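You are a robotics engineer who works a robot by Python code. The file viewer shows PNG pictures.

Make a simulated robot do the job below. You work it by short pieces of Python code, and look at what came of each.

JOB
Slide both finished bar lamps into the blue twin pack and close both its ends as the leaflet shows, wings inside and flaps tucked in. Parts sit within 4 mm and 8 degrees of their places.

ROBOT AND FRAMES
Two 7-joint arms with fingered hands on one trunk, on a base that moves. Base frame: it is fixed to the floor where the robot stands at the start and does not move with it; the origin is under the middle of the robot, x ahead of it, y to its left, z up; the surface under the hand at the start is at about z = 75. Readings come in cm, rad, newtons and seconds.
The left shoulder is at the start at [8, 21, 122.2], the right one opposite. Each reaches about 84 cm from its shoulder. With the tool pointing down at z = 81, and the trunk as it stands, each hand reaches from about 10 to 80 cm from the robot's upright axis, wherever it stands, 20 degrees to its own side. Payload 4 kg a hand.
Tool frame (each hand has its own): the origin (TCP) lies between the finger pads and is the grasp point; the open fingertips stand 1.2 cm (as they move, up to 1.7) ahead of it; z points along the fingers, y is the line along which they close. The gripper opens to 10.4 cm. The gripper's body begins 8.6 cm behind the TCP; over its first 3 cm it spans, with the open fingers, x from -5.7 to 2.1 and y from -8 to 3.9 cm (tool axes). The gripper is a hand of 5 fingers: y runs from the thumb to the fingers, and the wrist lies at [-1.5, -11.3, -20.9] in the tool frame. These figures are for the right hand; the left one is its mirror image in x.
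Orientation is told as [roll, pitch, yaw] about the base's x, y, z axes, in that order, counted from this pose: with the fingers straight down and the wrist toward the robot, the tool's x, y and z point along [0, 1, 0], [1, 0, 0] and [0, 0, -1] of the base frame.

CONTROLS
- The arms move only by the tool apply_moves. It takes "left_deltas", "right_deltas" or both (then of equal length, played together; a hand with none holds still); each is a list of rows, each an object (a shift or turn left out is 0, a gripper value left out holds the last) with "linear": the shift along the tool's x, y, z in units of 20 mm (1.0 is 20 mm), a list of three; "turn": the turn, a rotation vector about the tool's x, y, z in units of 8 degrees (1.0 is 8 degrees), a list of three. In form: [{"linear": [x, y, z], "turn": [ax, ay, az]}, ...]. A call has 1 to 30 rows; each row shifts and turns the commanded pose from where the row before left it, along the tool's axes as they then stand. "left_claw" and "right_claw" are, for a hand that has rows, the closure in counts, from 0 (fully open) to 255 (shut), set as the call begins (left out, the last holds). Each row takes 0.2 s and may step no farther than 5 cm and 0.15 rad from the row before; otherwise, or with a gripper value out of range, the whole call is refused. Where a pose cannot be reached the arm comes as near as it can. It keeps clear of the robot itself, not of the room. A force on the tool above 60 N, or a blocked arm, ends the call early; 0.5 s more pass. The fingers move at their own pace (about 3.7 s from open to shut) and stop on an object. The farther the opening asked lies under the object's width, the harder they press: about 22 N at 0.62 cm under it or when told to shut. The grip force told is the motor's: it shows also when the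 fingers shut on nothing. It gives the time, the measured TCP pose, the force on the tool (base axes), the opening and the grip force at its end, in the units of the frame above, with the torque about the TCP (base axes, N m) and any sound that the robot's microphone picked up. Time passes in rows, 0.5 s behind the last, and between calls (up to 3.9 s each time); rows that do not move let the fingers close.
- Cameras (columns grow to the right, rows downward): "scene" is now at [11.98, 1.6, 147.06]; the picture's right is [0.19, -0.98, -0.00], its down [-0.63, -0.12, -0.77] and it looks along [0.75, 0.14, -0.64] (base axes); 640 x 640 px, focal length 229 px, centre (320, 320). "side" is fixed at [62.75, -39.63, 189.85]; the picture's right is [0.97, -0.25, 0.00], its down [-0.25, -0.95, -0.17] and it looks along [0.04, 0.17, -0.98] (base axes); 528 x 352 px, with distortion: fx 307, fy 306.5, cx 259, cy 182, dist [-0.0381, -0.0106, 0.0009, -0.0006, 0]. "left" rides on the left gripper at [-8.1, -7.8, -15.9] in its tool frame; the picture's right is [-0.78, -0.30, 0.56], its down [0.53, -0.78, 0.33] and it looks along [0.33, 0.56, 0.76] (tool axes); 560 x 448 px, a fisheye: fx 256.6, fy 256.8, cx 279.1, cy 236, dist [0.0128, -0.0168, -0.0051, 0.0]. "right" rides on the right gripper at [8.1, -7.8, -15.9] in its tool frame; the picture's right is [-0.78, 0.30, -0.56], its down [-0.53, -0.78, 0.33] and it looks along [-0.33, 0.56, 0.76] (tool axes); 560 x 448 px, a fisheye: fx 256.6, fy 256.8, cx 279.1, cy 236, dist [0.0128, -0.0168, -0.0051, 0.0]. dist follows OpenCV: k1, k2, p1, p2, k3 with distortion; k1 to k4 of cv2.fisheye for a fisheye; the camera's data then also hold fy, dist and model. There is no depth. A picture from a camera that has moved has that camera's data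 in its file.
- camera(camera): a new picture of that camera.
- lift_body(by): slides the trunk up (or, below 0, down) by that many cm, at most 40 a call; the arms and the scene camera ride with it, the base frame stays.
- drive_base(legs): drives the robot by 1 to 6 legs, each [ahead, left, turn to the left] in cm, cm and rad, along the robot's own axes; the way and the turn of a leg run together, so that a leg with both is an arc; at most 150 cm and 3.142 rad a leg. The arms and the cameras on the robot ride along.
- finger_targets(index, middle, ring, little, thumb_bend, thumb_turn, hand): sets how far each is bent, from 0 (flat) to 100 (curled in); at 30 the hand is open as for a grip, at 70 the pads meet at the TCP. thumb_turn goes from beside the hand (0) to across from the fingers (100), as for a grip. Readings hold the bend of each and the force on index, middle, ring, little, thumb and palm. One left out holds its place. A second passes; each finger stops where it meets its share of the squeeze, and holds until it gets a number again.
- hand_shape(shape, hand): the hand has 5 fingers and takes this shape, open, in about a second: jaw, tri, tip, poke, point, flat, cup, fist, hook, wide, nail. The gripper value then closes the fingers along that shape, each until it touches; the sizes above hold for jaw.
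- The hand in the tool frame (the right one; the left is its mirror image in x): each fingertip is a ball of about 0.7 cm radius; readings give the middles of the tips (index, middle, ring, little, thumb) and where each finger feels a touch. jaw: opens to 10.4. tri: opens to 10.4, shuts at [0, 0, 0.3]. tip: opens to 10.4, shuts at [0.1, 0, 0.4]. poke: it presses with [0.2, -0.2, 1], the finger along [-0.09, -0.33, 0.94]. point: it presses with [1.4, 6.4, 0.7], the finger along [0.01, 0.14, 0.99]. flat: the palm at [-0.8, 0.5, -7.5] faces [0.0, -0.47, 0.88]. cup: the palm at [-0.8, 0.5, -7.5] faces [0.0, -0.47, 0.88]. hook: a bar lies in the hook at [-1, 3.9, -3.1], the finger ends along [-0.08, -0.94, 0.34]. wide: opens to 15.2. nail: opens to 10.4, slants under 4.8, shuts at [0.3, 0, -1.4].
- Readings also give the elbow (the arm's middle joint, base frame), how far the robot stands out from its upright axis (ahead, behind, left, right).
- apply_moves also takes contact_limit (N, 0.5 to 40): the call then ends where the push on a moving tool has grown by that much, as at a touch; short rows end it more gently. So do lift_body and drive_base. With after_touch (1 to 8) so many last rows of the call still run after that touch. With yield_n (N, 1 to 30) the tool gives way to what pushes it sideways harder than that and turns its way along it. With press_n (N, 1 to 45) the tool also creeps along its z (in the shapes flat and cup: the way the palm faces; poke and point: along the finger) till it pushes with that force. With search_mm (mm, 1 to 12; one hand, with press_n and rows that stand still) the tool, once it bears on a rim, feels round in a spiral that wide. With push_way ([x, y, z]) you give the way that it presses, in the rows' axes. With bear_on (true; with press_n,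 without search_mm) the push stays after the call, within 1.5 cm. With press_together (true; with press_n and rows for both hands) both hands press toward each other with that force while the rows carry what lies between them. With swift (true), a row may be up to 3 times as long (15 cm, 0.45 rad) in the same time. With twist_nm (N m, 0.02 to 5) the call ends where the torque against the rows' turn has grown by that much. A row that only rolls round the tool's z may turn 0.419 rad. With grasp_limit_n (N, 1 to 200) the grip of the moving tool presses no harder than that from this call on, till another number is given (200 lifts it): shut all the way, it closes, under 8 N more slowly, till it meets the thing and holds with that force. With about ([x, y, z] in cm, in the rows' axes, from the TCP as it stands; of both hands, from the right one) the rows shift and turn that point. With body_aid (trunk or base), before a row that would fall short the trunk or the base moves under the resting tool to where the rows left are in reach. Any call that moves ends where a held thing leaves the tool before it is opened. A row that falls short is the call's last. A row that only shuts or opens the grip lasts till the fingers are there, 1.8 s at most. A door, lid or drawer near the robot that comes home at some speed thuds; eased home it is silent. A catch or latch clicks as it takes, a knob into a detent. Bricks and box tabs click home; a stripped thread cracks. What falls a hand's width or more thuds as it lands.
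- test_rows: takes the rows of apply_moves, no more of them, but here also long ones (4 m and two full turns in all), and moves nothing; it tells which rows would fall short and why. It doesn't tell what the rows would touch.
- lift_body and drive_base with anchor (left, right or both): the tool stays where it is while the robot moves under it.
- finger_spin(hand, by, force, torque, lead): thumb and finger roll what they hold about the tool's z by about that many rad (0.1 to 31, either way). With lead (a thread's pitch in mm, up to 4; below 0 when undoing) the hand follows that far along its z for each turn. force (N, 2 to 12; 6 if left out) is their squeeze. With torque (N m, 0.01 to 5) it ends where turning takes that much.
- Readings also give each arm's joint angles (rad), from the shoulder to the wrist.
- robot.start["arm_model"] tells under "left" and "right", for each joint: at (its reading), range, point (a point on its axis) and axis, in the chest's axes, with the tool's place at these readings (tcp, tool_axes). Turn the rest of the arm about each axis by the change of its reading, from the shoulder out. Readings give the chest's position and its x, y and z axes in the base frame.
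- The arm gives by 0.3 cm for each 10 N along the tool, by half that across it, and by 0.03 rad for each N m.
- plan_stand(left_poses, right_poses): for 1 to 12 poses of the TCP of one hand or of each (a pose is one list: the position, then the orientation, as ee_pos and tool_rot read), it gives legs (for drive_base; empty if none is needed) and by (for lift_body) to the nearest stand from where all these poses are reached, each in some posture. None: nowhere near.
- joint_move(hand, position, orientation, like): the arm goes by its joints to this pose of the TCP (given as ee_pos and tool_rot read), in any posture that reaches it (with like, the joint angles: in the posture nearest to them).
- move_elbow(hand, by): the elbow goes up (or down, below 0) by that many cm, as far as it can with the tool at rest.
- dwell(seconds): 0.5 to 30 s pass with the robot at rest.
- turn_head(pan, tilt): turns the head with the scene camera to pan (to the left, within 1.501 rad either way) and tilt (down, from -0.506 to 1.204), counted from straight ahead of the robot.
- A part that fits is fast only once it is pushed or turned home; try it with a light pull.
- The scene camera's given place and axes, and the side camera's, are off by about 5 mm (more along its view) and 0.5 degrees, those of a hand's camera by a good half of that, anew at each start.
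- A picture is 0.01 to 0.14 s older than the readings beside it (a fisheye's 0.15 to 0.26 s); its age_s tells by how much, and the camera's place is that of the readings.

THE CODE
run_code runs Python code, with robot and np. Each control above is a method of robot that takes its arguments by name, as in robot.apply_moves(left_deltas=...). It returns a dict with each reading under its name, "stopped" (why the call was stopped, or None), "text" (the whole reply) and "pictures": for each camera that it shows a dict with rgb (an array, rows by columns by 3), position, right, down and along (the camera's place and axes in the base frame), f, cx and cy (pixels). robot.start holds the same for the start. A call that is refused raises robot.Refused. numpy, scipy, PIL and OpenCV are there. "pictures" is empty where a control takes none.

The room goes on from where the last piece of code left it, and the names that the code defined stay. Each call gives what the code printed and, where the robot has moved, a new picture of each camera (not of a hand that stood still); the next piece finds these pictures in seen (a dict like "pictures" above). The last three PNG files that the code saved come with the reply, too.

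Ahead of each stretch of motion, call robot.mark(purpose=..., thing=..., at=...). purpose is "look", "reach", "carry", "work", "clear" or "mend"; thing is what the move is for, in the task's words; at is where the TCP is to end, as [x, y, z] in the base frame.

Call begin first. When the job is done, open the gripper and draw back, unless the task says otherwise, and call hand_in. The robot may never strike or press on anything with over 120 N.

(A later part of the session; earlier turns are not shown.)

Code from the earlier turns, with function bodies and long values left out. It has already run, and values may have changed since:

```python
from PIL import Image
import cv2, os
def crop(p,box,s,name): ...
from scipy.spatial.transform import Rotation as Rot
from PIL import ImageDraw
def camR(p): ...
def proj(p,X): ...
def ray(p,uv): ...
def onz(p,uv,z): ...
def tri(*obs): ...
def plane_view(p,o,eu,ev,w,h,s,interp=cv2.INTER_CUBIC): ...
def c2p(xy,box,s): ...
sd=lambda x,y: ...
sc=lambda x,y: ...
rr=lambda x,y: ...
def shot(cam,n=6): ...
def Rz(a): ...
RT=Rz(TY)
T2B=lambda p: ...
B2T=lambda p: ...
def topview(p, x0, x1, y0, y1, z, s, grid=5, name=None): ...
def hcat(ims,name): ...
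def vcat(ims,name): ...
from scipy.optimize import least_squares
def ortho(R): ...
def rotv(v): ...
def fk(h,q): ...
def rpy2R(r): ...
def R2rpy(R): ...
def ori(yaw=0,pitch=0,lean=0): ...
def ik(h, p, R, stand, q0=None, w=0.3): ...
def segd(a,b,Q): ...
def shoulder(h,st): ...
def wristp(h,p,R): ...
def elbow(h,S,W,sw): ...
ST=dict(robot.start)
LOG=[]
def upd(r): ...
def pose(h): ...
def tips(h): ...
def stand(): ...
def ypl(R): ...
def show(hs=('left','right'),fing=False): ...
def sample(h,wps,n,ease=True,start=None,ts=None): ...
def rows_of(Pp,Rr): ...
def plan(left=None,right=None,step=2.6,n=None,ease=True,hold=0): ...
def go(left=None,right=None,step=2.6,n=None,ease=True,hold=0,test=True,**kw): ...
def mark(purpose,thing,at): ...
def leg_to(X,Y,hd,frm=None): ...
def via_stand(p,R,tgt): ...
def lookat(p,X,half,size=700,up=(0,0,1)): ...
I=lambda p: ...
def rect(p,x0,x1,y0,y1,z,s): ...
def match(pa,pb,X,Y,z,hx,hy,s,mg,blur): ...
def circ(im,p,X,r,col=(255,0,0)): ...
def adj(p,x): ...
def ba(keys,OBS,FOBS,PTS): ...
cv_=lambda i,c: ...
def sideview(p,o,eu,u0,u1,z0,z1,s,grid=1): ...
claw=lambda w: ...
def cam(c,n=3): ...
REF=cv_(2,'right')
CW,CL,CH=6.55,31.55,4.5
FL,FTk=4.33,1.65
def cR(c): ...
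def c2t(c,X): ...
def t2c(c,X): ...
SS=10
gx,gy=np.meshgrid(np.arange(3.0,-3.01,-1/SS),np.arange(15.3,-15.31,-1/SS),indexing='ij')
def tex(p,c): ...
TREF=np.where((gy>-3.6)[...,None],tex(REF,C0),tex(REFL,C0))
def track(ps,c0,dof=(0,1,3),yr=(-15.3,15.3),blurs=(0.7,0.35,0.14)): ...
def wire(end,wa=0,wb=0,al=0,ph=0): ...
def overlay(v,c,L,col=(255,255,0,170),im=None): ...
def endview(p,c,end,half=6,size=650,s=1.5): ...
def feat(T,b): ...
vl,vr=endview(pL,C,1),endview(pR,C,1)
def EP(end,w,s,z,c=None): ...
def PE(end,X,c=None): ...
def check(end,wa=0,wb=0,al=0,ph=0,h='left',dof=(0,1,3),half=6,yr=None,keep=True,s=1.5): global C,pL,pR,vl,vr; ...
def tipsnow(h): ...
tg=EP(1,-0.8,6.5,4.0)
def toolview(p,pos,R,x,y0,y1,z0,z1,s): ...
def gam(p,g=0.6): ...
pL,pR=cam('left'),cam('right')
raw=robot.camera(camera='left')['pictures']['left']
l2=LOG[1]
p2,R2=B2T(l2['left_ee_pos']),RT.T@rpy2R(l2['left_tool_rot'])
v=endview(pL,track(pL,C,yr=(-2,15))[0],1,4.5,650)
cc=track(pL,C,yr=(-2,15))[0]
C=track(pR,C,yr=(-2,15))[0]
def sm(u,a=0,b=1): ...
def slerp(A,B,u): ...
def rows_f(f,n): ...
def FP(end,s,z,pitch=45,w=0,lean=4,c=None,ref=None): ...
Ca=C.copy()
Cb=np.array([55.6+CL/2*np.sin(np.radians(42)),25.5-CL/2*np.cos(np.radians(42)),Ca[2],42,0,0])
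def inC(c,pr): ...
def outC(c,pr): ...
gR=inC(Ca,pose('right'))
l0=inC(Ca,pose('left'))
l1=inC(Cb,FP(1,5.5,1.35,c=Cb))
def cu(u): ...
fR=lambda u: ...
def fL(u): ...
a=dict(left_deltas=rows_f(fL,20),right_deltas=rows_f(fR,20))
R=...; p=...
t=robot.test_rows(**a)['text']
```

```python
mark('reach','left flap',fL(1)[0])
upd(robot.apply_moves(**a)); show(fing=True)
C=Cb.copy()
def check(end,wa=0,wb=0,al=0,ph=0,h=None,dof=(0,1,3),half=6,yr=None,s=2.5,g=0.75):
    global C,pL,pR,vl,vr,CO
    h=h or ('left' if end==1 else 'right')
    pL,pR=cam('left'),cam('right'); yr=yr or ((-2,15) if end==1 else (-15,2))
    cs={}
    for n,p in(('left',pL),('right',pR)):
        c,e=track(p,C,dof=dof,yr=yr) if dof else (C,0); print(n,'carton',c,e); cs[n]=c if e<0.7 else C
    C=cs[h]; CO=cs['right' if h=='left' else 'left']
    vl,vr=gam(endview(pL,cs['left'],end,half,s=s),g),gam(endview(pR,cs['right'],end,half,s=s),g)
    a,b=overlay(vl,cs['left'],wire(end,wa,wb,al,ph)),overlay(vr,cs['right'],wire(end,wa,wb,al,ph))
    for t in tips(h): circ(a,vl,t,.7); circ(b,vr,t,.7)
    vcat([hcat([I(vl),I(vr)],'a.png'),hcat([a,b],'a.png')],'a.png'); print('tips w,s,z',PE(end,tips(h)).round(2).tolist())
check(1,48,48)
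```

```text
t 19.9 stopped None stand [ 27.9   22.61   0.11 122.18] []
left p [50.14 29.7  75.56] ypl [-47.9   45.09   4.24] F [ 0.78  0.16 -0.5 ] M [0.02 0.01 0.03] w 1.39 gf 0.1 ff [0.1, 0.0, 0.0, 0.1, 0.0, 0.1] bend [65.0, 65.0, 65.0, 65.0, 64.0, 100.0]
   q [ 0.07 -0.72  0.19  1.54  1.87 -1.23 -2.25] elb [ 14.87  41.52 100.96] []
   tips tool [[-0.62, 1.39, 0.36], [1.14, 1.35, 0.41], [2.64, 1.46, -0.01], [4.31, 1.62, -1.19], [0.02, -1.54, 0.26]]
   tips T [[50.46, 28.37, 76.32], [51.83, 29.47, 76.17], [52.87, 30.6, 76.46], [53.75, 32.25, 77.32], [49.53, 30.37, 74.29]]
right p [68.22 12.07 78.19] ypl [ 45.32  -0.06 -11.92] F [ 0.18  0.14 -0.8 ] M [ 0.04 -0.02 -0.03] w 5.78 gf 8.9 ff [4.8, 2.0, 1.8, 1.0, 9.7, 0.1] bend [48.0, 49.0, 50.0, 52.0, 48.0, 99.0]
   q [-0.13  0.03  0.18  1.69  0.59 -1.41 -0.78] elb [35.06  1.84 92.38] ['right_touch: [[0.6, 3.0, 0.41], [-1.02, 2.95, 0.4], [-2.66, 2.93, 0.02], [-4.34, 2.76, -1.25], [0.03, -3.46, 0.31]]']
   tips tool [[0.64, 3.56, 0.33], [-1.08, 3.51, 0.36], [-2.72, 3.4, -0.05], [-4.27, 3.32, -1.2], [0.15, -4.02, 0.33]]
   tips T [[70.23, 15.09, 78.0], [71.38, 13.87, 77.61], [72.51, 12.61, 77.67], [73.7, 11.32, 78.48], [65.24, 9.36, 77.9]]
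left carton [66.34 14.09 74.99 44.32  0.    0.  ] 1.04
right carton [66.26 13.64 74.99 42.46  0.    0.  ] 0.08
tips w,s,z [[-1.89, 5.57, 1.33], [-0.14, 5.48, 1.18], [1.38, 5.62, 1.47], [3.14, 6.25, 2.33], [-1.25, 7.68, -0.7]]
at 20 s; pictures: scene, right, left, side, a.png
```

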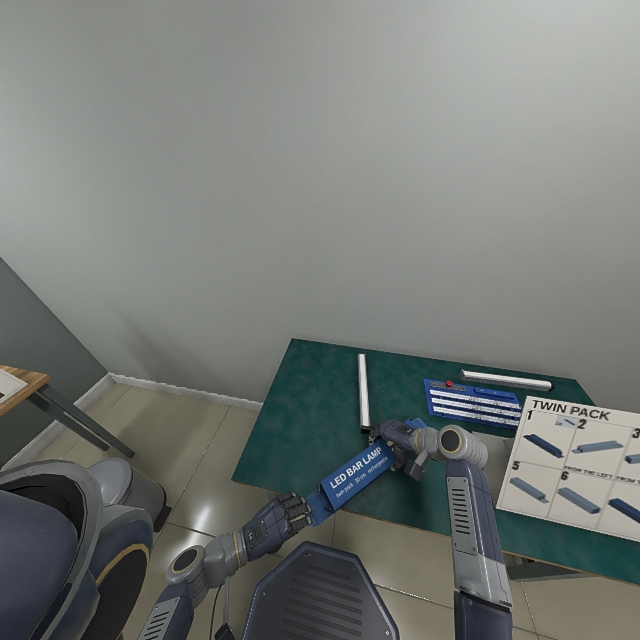

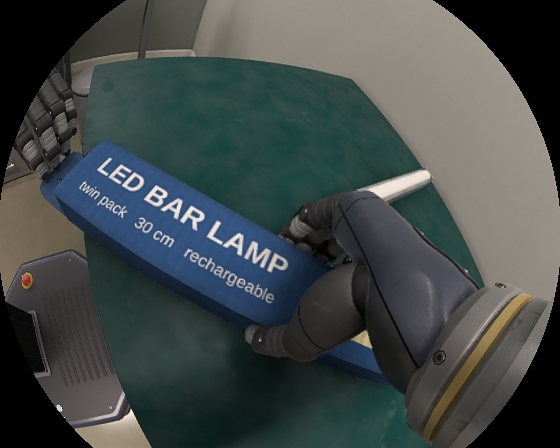

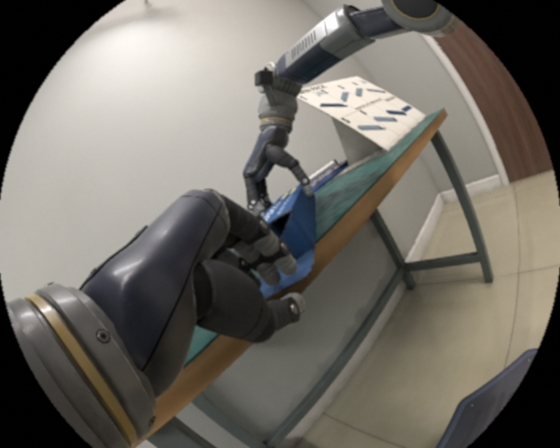

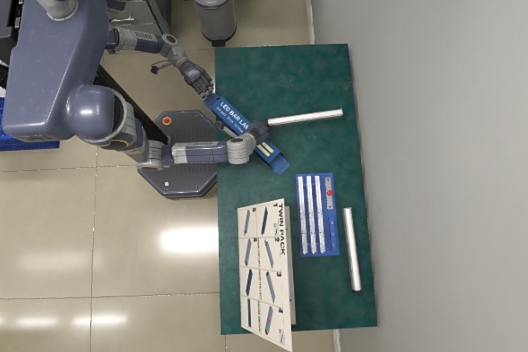

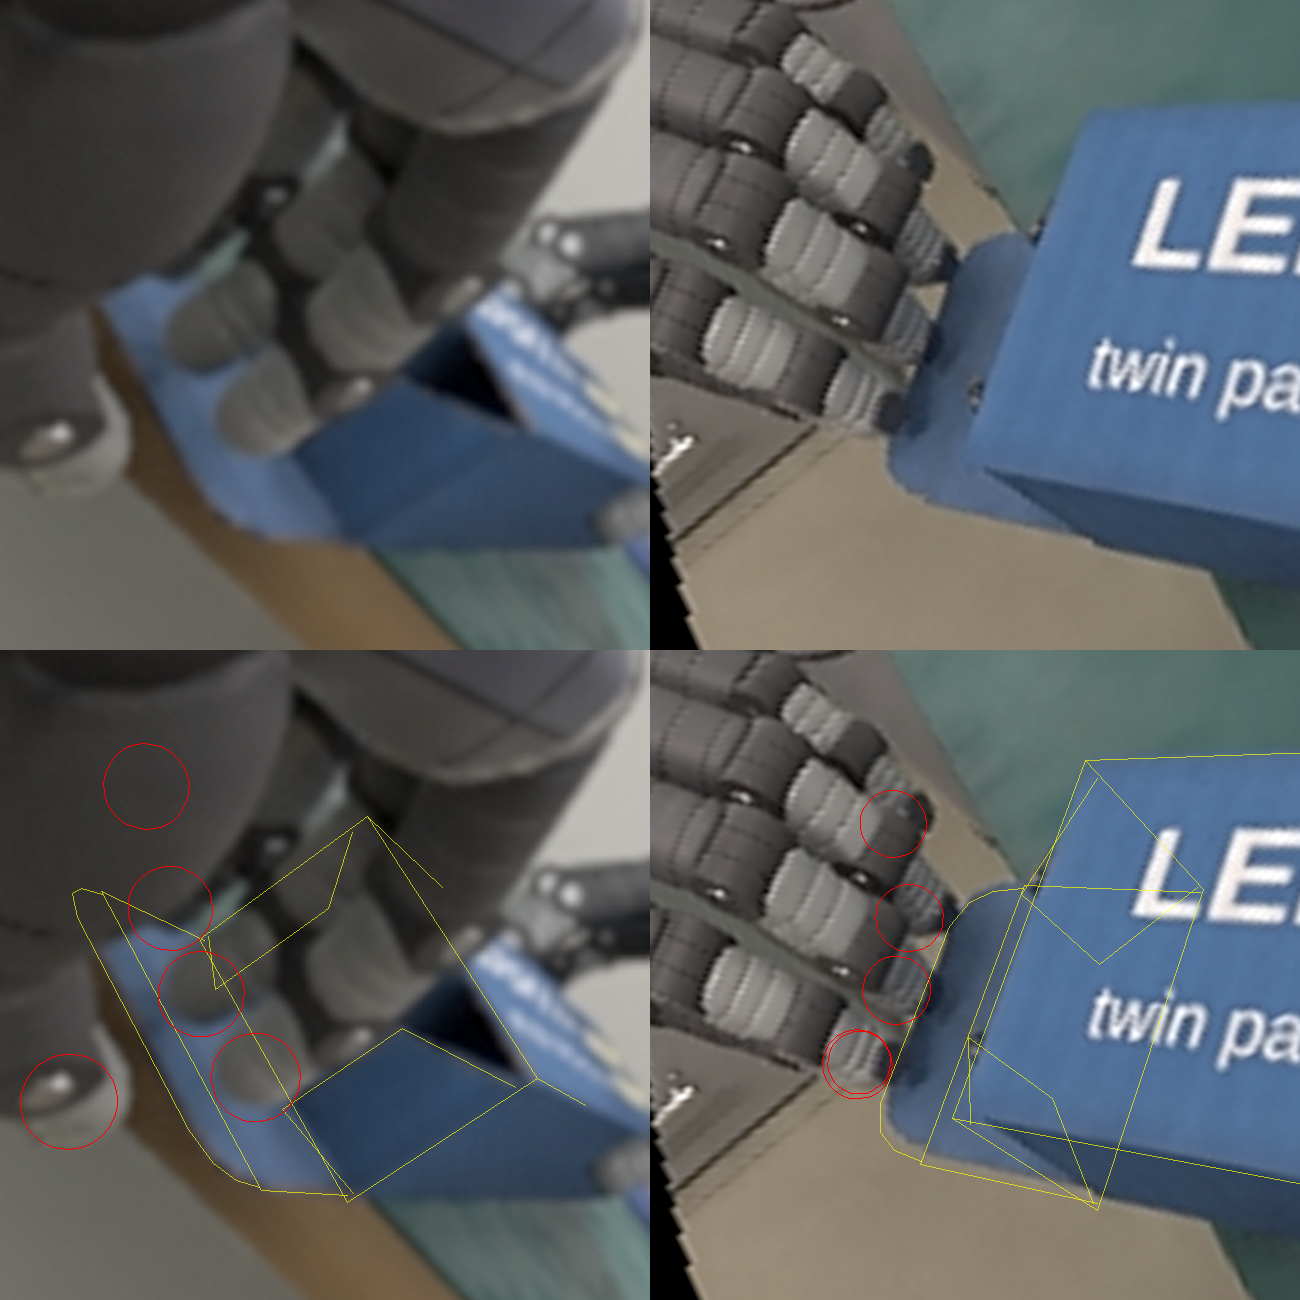

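```python
def endview(p,c,end,half=6,size=650,s=1.5):
    X=c2t(c,[0,end*(CL/2+s),2.8]); d=T2B(X)-p['position']; low=abs(d[2])/np.linalg.norm(d)<0.6
    return lookat(p,X,half,size,up=(0,0,1) if low else cR(c)@[1,0,0.6])
C=Cb.copy(); C[:3]=c2t(Cb,[0.1,0,0])
tg=FP(1,1.0,2.9,w=0.1)
mark('work','left flap',tg[0])
pr=pose('right')
go(left=[FP(1,4.0,1.05,w=0.1),FP(1,1.2,1.1,w=0.1),FP(1,0.9,1.5,w=0.1),tg],right=[(pr[0]-[0,0,0.18],None)],n=14,contact_limit=6); show(fing=True)
check(1,82,82,30,3)
```

```text
t 23.2 stopped None stand [ 27.9   22.61   0.11 122.23] []
left p [53.36 26.78 77.3 ] ypl [-48.13  44.69   3.9 ] F [-0.21  0.98 -0.7 ] M [-0.04 -0.03  0.03] w 1.37 gf 0.0 ff [0.2, 1.1, 0.1, 0.0, 0.9, 0.0] bend [65.0, 65.0, 65.0, 65.0, 65.0, 100.0]
   q [ 0.08 -0.69  0.07  1.62  1.82 -1.08 -2.17] elb [ 15.46  41.9  100.38] ['left_touch: [-, [1.25, 3.32, 0.11], -, -, [-0.06, -0.93, 0.07]]']
   tips tool [[-0.62, 1.39, 0.36], [1.14, 1.35, 0.41], [2.64, 1.46, -0.01], [4.31, 1.62, -1.19], [0.02, -1.54, 0.26]]
   tips T [[53.69, 25.45, 78.05], [55.05, 26.55, 77.9], [56.09, 27.67, 78.21], [56.97, 29.31, 79.08], [52.75, 27.46, 76.03]]
right p [68.2  12.02 77.96] ypl [ 45.32  -0.06 -11.8 ] F [ 1.67 -0.16  3.7 ] M [-0.01  0.05  0.03] w 5.94 gf 9.2 ff [5.1, 2.0, 1.8, 0.7, 9.1, 0.0] bend [48.0, 48.0, 49.0, 52.0, 46.0, 99.0]
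   q [-0.13  0.03  0.18  1.68  0.59 -1.4  -0.78] elb [34.85  1.67 92.37] ['right_touch: [[0.56, 3.09, 0.36], [-1.12, 3.01, 0.45], [-2.76, 2.87, 0.03], [-4.21, 2.87, -1.19], [0.13, -3.44, 0.22]]']
   tips tool [[0.53, 3.64, 0.4], [-1.1, 3.62, 0.42], [-2.72, 3.4, -0.05], [-4.11, 3.3, -1.17], [0.15, -3.9, 0.3]]
   tips T [[70.34, 15.03, 77.67], [71.45, 13.9, 77.32], [72.5, 12.56, 77.45], [73.56, 11.37, 78.26], [65.31, 9.4, 77.7]]
left carton [66.73 13.48 74.99 42.79  0.    0.  ] 0.93
right carton [66.32 13.68 74.99 42.21  0.    0.  ] 0.08
tips w,s,z [[-1.56, 1.24, 3.06], [0.19, 1.15, 2.91], [1.72, 1.29, 3.22], [3.47, 1.92, 4.09], [-0.91, 3.36, 1.04]]
at 23 s; pictures: scene, left, side, a.png
```

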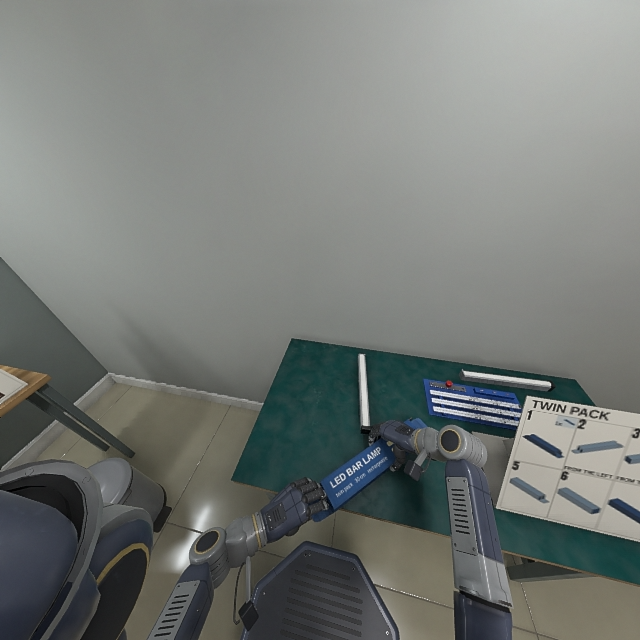

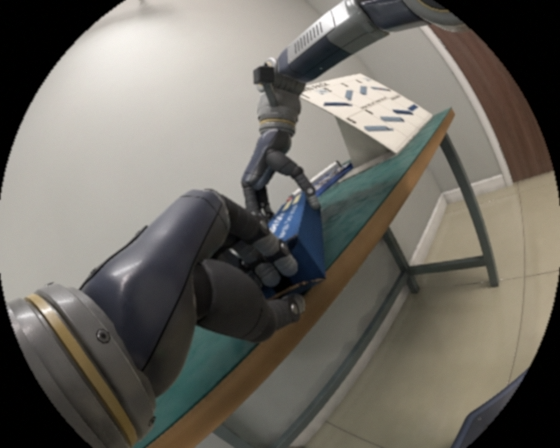

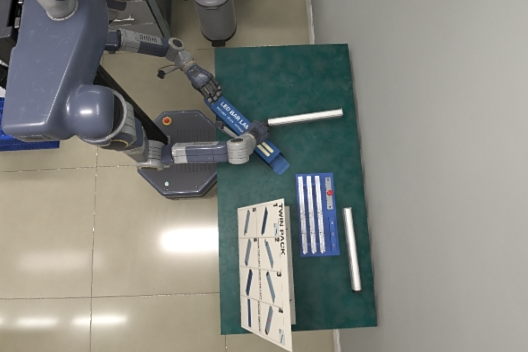

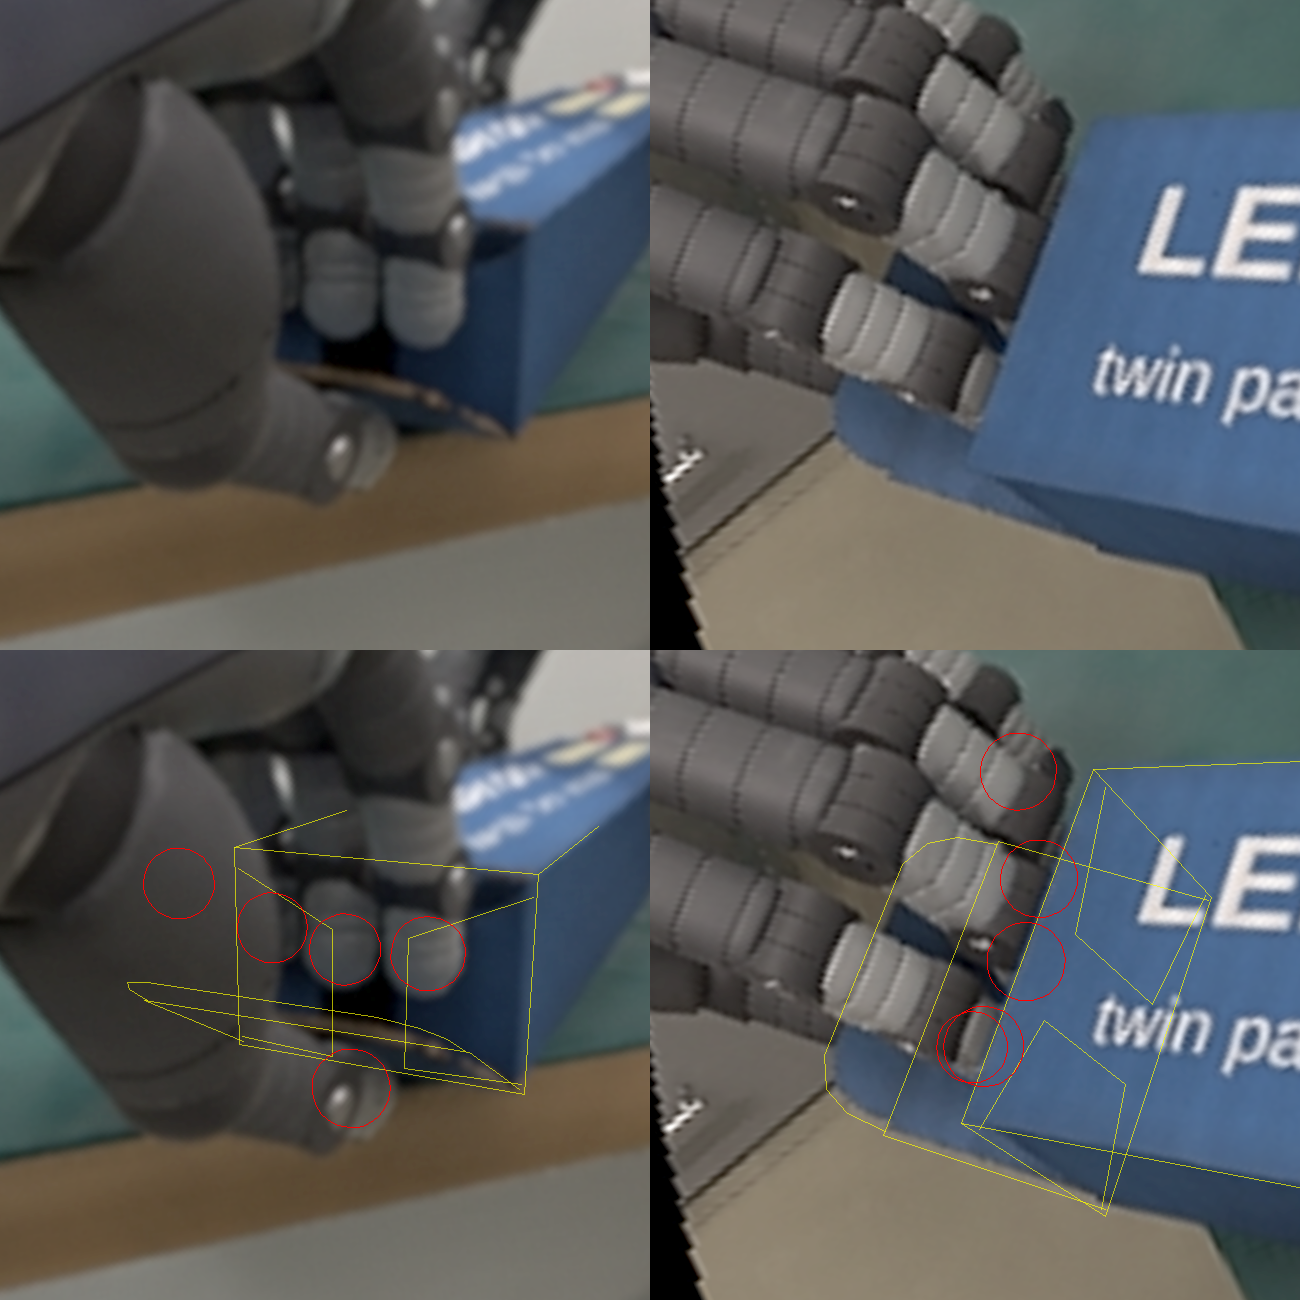

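```python
C[:3]=c2t(C,[0.15,0,0])
def TP(end,s,z,pitch,w=-0.5,ref=None,lean=0):
    h='left' if end==1 else 'right'
    return FP(end,s,z,pitch,w,lean,ref=ST[h+'_fingertips'][4] if ref is None else ref)
def touches(h,end):
    l=[l for l in ST['text'].split('\n') if l.startswith(h+'_touch')]
    if not l: return None
    import re
    v=eval(re.sub(r'-(?=[,\]])','None',l[0].split(':',1)[1])); p,R=pose(h)
    return [None if a is None else PE(end,p+R@a).round(2).tolist() for a in v]
thy=lambda w:np.array([0,-(0.82+0.488*w),0.28])
tg=TP(1,1.35,5.2,12,ref=thy(6.5))
mark('work','left flap',tg[0])
go(left=[FP(1,1.4,3.5),FP(1,1.35,4.9),FP(1,0.9,5.65,43),FP(1,0.1,5.8,40)],n=7,contact_limit=6); show('left'); print(PE(1,tips('left')).round(2).tolist(),touches('left',1))
if ST['stopped'] is None:
    t0=PE(1,tips('left'))[4]; Ra=pose('left')[1]; r0=np.array(ST['left_fingertips'][4]); N=12
    def f(u):
        R=slerp(Ra,tg[1],sm(u,0.1,1)); ref=r0+(thy(6.5)-r0)*np.clip(u*N*0.2/1.8,0,1)
        q=t0+(np.array([-0.5,1.35,5.2])-t0)*u
        return EP(1,*q)-R@ref,R
    upd(robot.apply_moves(left_deltas=rows_f(f,N),left_claw=claw(6.5))); show(fing=True); print(touches('left',1))
check(1,88,88,80,10,s=1)
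```

```text
t 26.1 stopped None stand [ 27.9   22.61   0.11 122.16] []
left p [54.1  26.13 80.24] ypl [-47.73  40.57   4.18] F [-0.66 -0.75  0.7 ] M [-0.01 -0.01  0.02] w 1.38 gf 0.0 ff [0.1, 0.0, 0.1, 0.0, 0.5, 0.1] bend [65.0, 64.0, 65.0, 65.0, 64.0, 100.0]
   q [ 0.04 -0.74  0.04  1.81  1.69 -0.94 -1.98] elb [ 14.35  42.18 101.34] ['left_touch: [-, -, -, -, [0.02, -0.9, 0.56]]']
[[-1.59, 0.21, 5.92], [-0.0, 0.04, 5.9], [1.69, 0.26, 6.06], [3.44, 0.83, 6.97], [-0.95, 2.47, 4.05]] [None, None, None, None, [-0.97, 1.79, 4.24]]
t 29.2 stopped None stand [ 27.9   22.61   0.11 121.98] []
left p [57.11 23.45 81.15] ypl [-48.07  11.69  -0.34] F [-0.67  0.78  0.  ] M [-0.    0.01  0.  ] w 6.74 gf 0.1 ff [0.1, 0.0, 0.0, 0.0, 0.3, 0.1] bend [45.0, 45.0, 45.0, 45.0, 43.0, 99.0]
   q [ 0.14 -0.57 -0.41  2.09  0.38 -0.91 -0.85] elb [18.18 41.7  97.7 ] ['left_touch: [-, -, -, -, [-0.03, -3.3, 0.5]]']
   tips tool [[-0.56, 3.93, 0.47], [1.11, 3.9, 0.38], [2.69, 4.05, 0.06], [4.17, 4.21, -1.35], [-0.01, -4.05, 0.28]]
   tips T [[59.33, 20.14, 81.48], [60.54, 21.29, 81.57], [61.77, 22.29, 81.93], [62.78, 23.37, 83.35], [54.49, 26.35, 80.06]]
right p [68.18 12.02 77.95] ypl [ 45.32  -0.17 -11.92] F [-0.64 -0.34  3.1 ] M [-0.03  0.08  0.01] w 5.96 gf 9.1 ff [5.1, 2.0, 1.8, 0.8, 9.8, 0.0] bend [48.0, 48.0, 49.0, 52.0, 46.0, 99.0]
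   q [-0.13  0.03  0.18  1.69  0.59 -1.41 -0.78] elb [34.41  1.57 92.2 ] ['right_touch: [[0.64, 3.15, 0.44], [-1.0, 2.93, 0.33], [-2.73, 2.91, -0.03], [-4.23, 2.76, -1.22], [0.03, -3.39, 0.34]]']
   tips tool [[0.53, 3.64, 0.4], [-1.11, 3.63, 0.4], [-2.72, 3.4, -0.05], [-4.33, 3.27, -1.17], [0.15, -3.9, 0.3]]
   tips T [[70.31, 15.03, 77.66], [71.44, 13.89, 77.32], [72.46, 12.56, 77.43], [73.66, 11.19, 78.19], [65.28, 9.39, 77.7]]
[None, None, None, None, [-0.52, 0.59, 5.0]]
left carton [66.21 13.76 74.99 42.3   0.    0.  ] 0.67
right carton [66.29 13.66 74.99 42.37  0.    0.  ] 0.55
tips w,s,z [[-0.79, -6.43, 6.49], [0.88, -6.39, 6.58], [2.46, -6.48, 6.94], [3.93, -6.36, 8.36], [-0.19, 1.42, 5.07]]
at 29 s; pictures: scene, left, side, a.png
```

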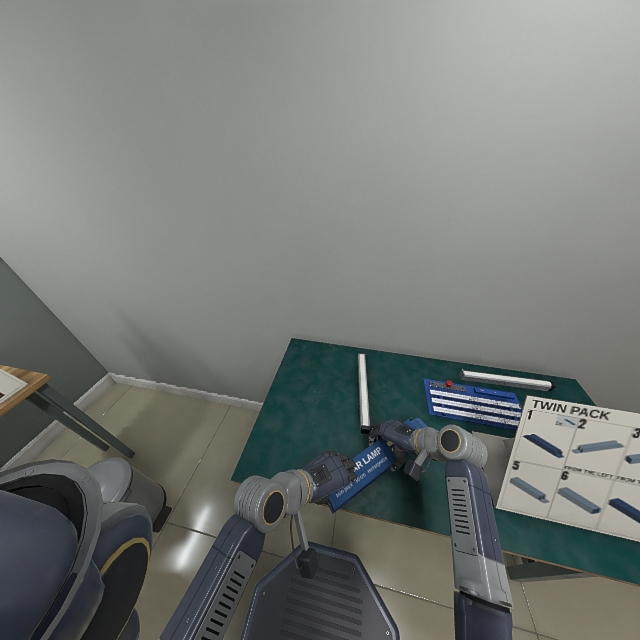

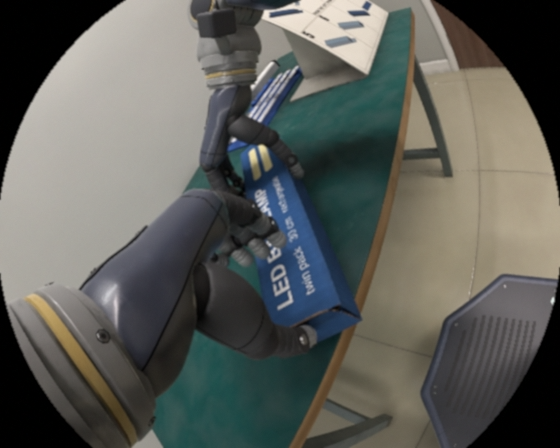

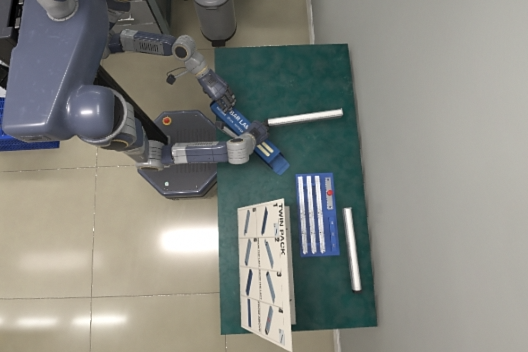

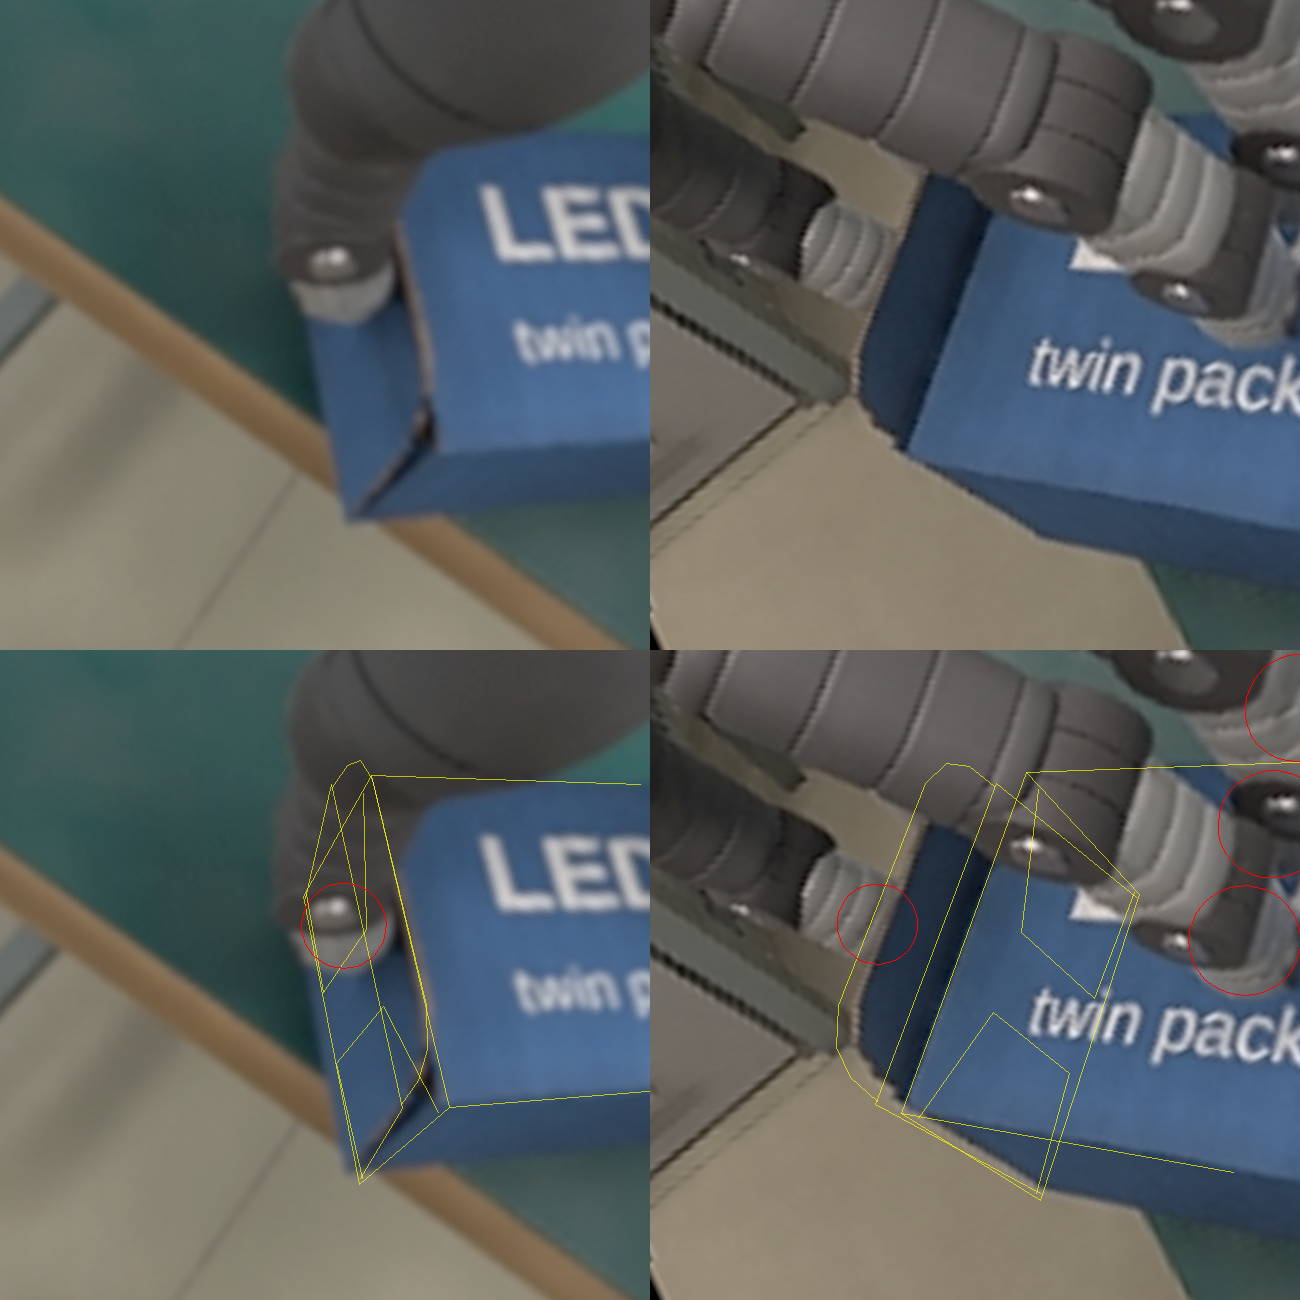

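```python
def track(ps,c0,dof=(0,1,3),yr=(-15.3,15.3),blurs=(0.5,0.25,0.14)):
    c=np.array(c0,float); dof=list(dof); ps=ps if isinstance(ps,list) else [ps]
    g=lambda M,s: cv2.GaussianBlur(np.ascontiguousarray(M,dtype=float),(0,0),s*SS)
    def ft(T,b,W):
        ng=lambda M,s: g(M*W,s)/(g(W,s)+1e-6)
        F=ng(T[...,0],b)/(ng(T[...,1],max(b,0.5))+8); return F-ng(F,max(0.9,2.5*b))
    for b in blurs:
        Ms=[]
        for p in ps:
            T=tex(p,c); sat=(T[...,1]-T[...,0])/(T[...,1]+5); satr=(TREF[...,1]-TREF[...,0])/(TREF[...,1]+5)
            bad=cv2.morphologyEx((sat<0.17).astype(np.uint8),cv2.MORPH_OPEN,np.ones((8,8),np.uint8))>0
            bad&=~((cv2.dilate((satr<0).astype(np.uint8),np.ones((9,9),np.uint8))>0)&(T[...,0]>150))
            bad=cv2.dilate(bad.astype(np.uint8),np.ones((7,7),np.uint8))>0
            Ms.append((gy>yr[0])&(gy<yr[1])&~bad)
        if sum(m.sum() for m in Ms)<500: return c,9
        Fr=[ft(TREF,b,m*1.)[m] for m in Ms]
        def f(x):
            cc=c.copy(); cc[dof]+=x; o=[]
            for p,m,fr in zip(ps,Ms,Fr):
                F=ft(tex(p,cc),b,m*1.)[m]; o.append((F/F.std()-fr/fr.std())[::3])
            return np.concatenate(o)
        def jac(x): return np.stack([(f(x+0.02*e)-f(x-0.02*e))/0.04 for e in np.eye(len(x))],1)
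        s=least_squares(f,np.zeros(len(dof)),jac,loss='soft_l1',f_scale=0.4,max_nfev=15,xtol=1e-3,ftol=1e-4); c[dof]+=s.x
    return c,round(float(np.sqrt(np.mean(s.fun**2))),2)
for p in(pL,pR):
    for dof in((0,1,3),(0,1,2,3)):
        c,e=track(p,C,dof,(-2,15.3)); print(c,e,'mouth',EP(1,0,0,4.5,c),'thumb',PE(1,tips('left'),c)[4])
c=track(pL,C,(0,1,2,3),(-2,15.3))[0]; c2=track(pR,C,(0,1,2,3),(-2,15.3))[0]
v=gam(lookat(pL,EP(1,-2,0,3.5),3.5,650,up=cR(C)@[1,0,.6])); v2=gam(lookat(pR,EP(1,-2,0,3.5),3.5,650,up=cR(C)@[1,0,.6]))
vcat([hcat([I(v),I(v2)],'a.png'),hcat([overlay(v,c,wire(1,None,None,82,10)),overlay(v2,c2,wire(1,None,None,82,10))],'a.png')],'a.png')
```

```text
[66.21 13.78 74.99 42.35  0.    0.  ] 0.19 mouth [55.58 25.44 79.49] thumb [-0.19  1.41  5.07]
[66.11 13.81 75.1  42.4   0.    0.  ] 0.18 mouth [55.47 25.46 79.6 ] thumb [-0.13  1.32  4.95]
[66.29 13.66 74.99 42.37  0.    0.  ] 0.09 mouth [55.66 25.32 79.49] thumb [-0.17  1.55  5.07]
[66.29 13.67 74.98 42.38  0.    0.  ] 0.09 mouth [55.66 25.32 79.48] thumb [-0.17  1.55  5.07]
at 29 s; pictures: a.png
```

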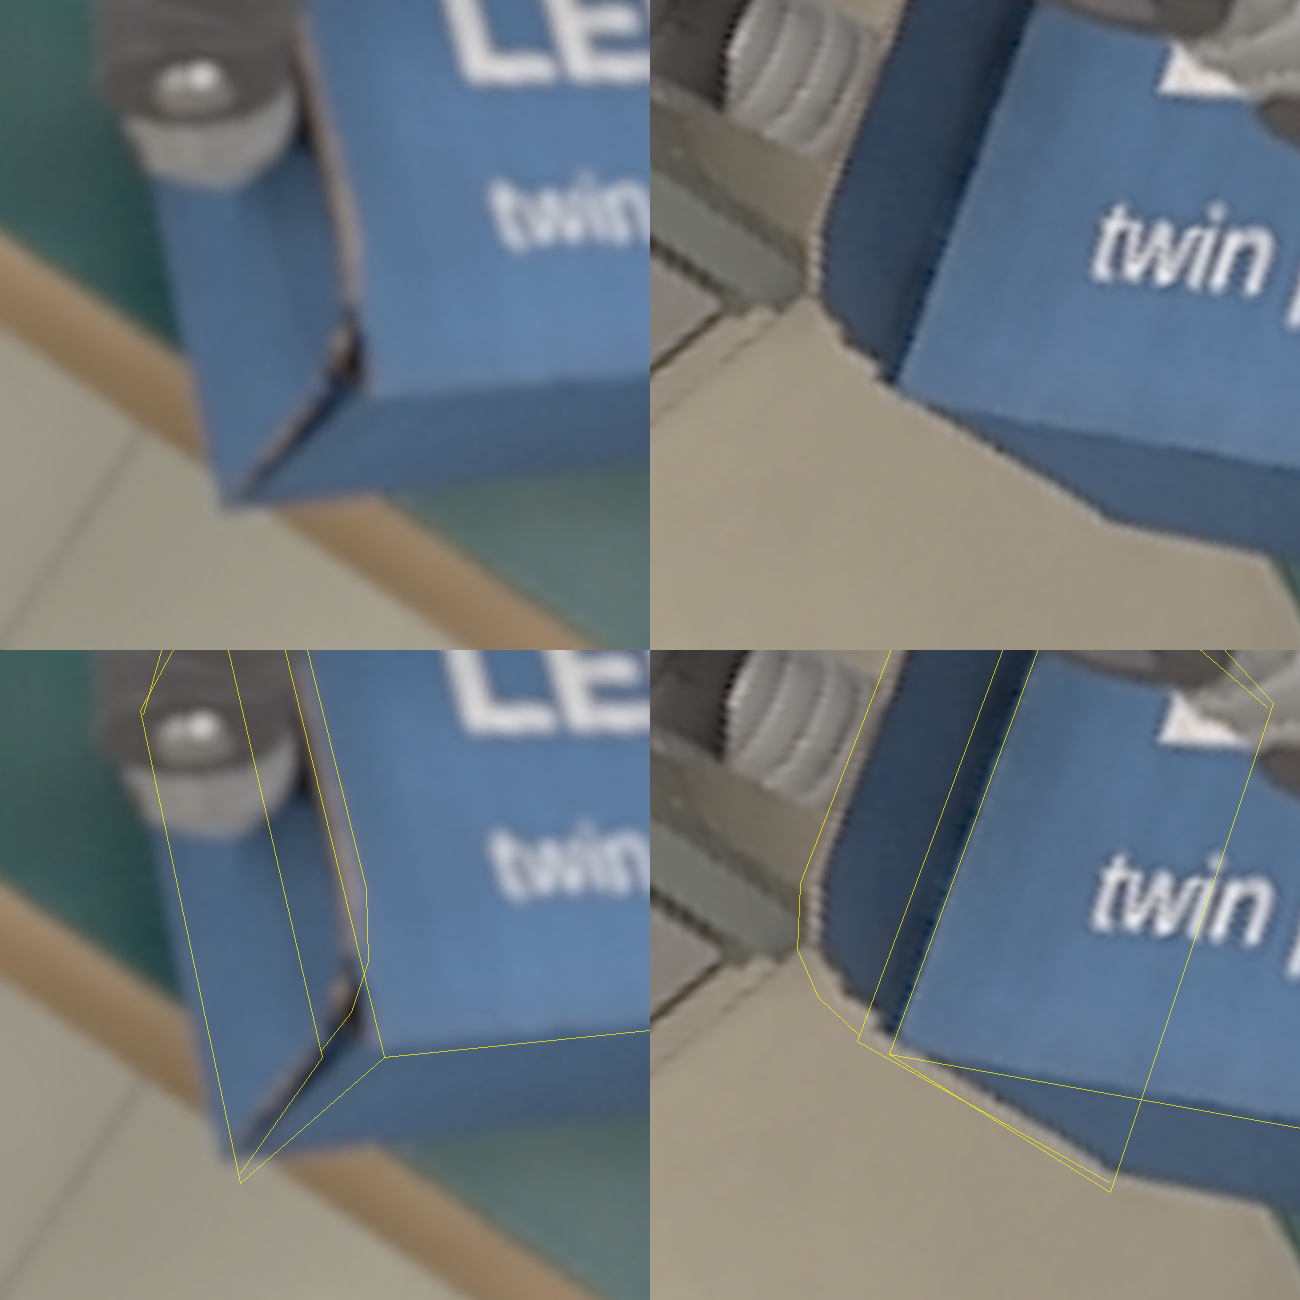

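```python
C=np.array([66.2,13.76,75.0,42.37,0,0])
FL=4.22
def wire(end,wa=0,wb=0,al=0,ph=0):
    E=lambda w,s,z:[w+0.05,end*(CL/2+s),z]; h=3.22; L=[]
    L.append([E(-h,-6,CH),E(-h,0,CH),E(h,0,CH),E(h,-6,CH)]); L.append([E(-h,0,CH),E(-h,0,0),E(h,0,0),E(h,0,CH)])
    for sg,a in((-1,wa),(1,wb)):
        if a is None: continue
        a=np.radians(a); w=sg*(3.15-2.4*np.sin(a)); s=2.4*np.cos(a); L.append([E(sg*3.15,0,4.05),E(w,s,3.05),E(w,s,.35),E(sg*3.15,0,.2)])
    if al is not None:
        a=np.radians(al); b=np.radians(al+ph); K=np.array([.1+FL*np.cos(a),.08+FL*np.sin(a)]); d=np.array([np.cos(b),np.sin(b)])
        L.append([E(-3.1,.1,.08),E(-3.1,*K),E(3.1,*K),E(3.1,.1,.08)])
        L.append([E(-3.0,*K),E(-2.9,*(K+.8*d)),E(-2.6,*(K+1.35*d)),E(-2.0,*(K+FTk*d)),E(2.0,*(K+FTk*d)),E(2.6,*(K+1.35*d)),E(2.9,*(K+.8*d)),E(3.0,*K)])
    return L
def chain(al,be,a,r=0.86):
    al,be=np.radians([al,be]); K=np.array([.1+FL*np.cos(al),.08+FL*np.sin(al)]); d=np.array([np.cos(be),np.sin(be)])
    return K+a*d+r*np.array([d[1],-d[0]]),K,K+FTk*d
for x in [(87,95,1.3),(87,120,1.3),(86,135,1.3),(85,145,1.25),(78,152,1.15),(70,160,1.04),(65,166,.96),(65,177,.8),(70,178,.8),(74,178,.8)]: print(x,*chain(*x))
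tg=TP(1,-0.12,5.66,12,w=-0.2)
mark('work','left flap',tg[0])
go(left=[TP(1,1.1,5.6,12,w=-0.2),TP(1,0.5,5.8,12,w=-0.2),tg],n=7,contact_limit=6); show('left'); print(touches('left',1))
check(1,None,None,85,60,s=0.5,half=4.5)
```

```text
(87, 95, 1.3) [1.06 5.66] [0.32 4.29] [0.18 5.94]
(87, 120, 1.3) [0.42 5.85] [0.32 4.29] [-0.5   5.72]
(86, 135, 1.3) [0.08 5.82] [0.39 4.29] [-0.77  5.46]
(85, 145, 1.25) [-0.06  5.71] [0.47 4.28] [-0.88  5.23]
(78, 152, 1.15) [0.37 5.51] [0.98 4.21] [-0.48  4.98]
(70, 160, 1.04) [0.86 5.21] [1.54 4.05] [-0.01  4.61]
(65, 166, 0.96) [1.16 4.97] [1.88 3.9 ] [0.28 4.3 ]
(65, 177, 0.8) [1.13 4.81] [1.88 3.9 ] [0.24 3.99]
(70, 178, 0.8) [0.77 4.93] [1.54 4.05] [-0.11  4.1 ]
(74, 178, 0.8) [0.49 5.02] [1.26 4.14] [-0.39  4.19]
t 31.1 stopped None stand [ 27.9   22.61   0.11 121.98] []
left p [58.03 22.38 81.7 ] ypl [-47.5   11.69   0.29] F [-2.02  1.82 -0.9 ] M [-0.    0.02  0.04] w 6.47 gf 0.1 ff [0.1, 0.1, 0.0, 0.1, 2.7, 0.1] bend [45.0, 45.0, 45.0, 45.0, 46.0, 99.0]
   q [ 0.17 -0.52 -0.47  2.08  0.33 -0.93 -0.77] elb [19.54 41.26 96.95] ['left_touch: [-, -, -, -, [-0.09, -3.78, 0.55]]']
[None, None, None, None, [-0.33, -0.31, 5.4]]
left carton [66.31 13.8  75.   42.5   0.    0.  ] 0.2
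right carton [66.29 13.66 75.   42.38  0.    0.  ] 0.09
tips w,s,z [[-0.87, -7.8, 7.04], [0.8, -7.75, 7.11], [2.38, -7.83, 7.45], [3.87, -7.71, 8.85], [-0.37, 0.24, 5.61]]
at 31 s; pictures: scene, left, side, a.png
```

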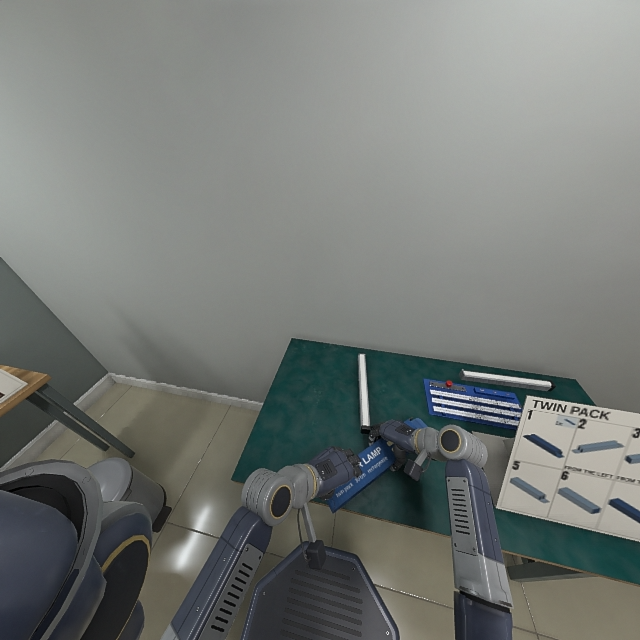

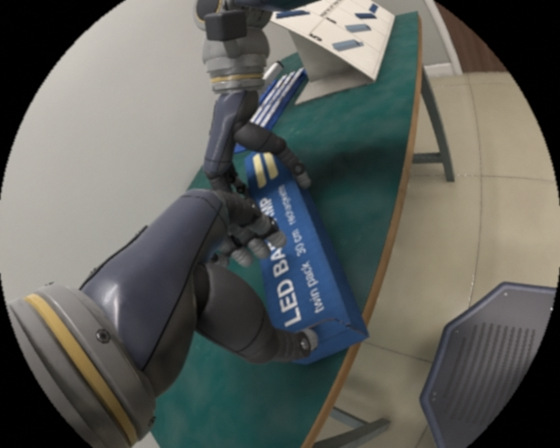

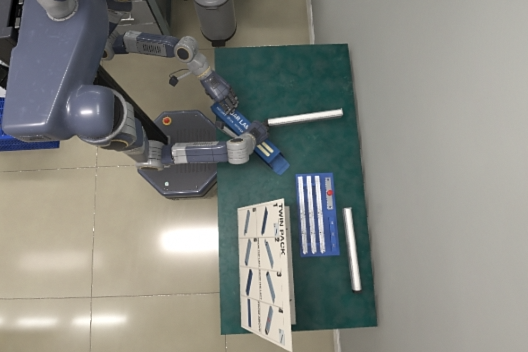

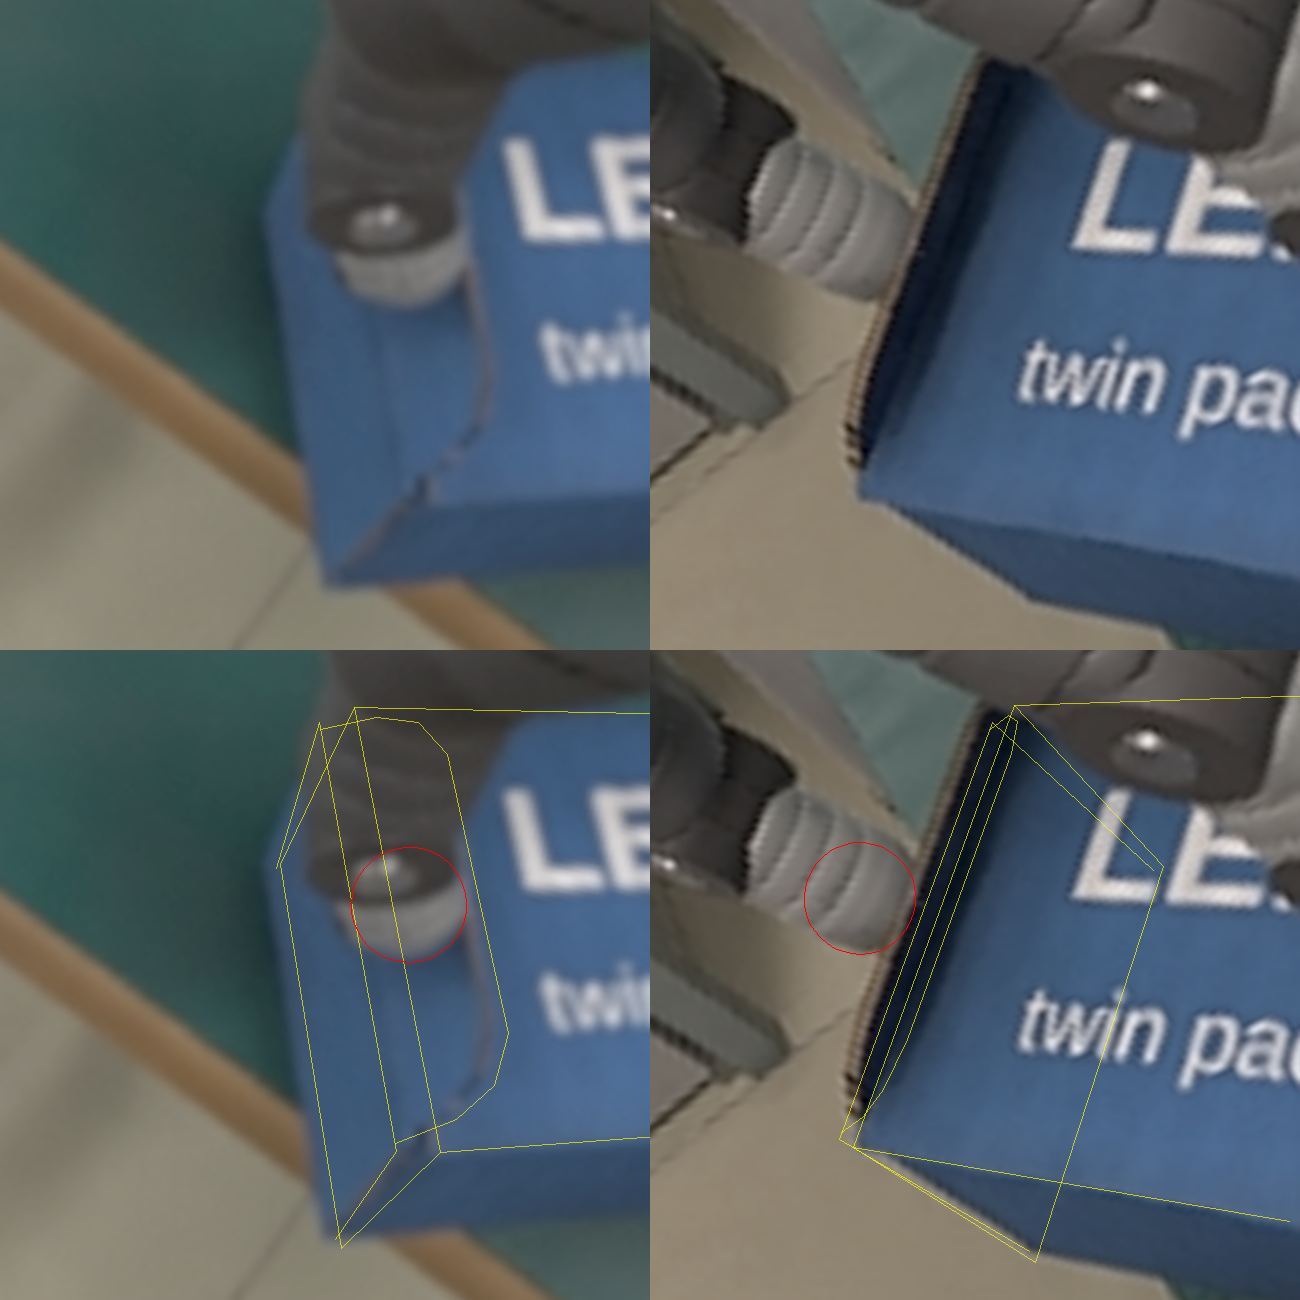

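```python
def sz_line(v,uv,c,end):
    o=PE(end,B2T(v['position']),c); q=PE(end,B2T(v['position']+ray(v,uv)),c); d=(q-o)[1:]; return o[1:],d/np.linalg.norm(d)
def sz(end,uvl,uvr):
    cl,cr=(C,CO) if end==1 else (CO,C)
    (o1,d1),(o2,d2)=sz_line(vl,uvl,cl,end),sz_line(vr,(uvr[0]-650,uvr[1]),cr,end)
    t=np.linalg.solve(np.c_[d1,-d2],o2-o1); return o1+t[0]*d1
def knee(end,uv):
    v,c=(vl,C) if end==1 else (vr,C)
    o,d=sz_line(v,uv,c,end); o=o-[.1,.08]; b=o@d; t=-b-np.sqrt(b*b-o@o+FL**2); K=o+t*d; return K+[.1,.08],np.degrees(np.arctan2(K[1],K[0]))
print('tip',sz(1,(472,260),(912,220)),sz(1,(487,340),(868,370)),'knee',knee(1,(388,400)),'corner',sz(1,(432,503),(859,494)))
print(ST['left_fingertips'])
```

```text
tip [-0.49  5.78] [-0.53  5.63] knee (array([0.35, 4.29]), np.float64(86.64335877233636)) corner [0.05 4.37]
[[-0.56, 3.93, 0.47], [1.11, 3.9, 0.38], [2.69, 4.05, 0.06], [4.17, 4.21, -1.35], [-0.06, -4.23, 0.24]]
at 31 s; pictures: none, as the robot has not moved
```

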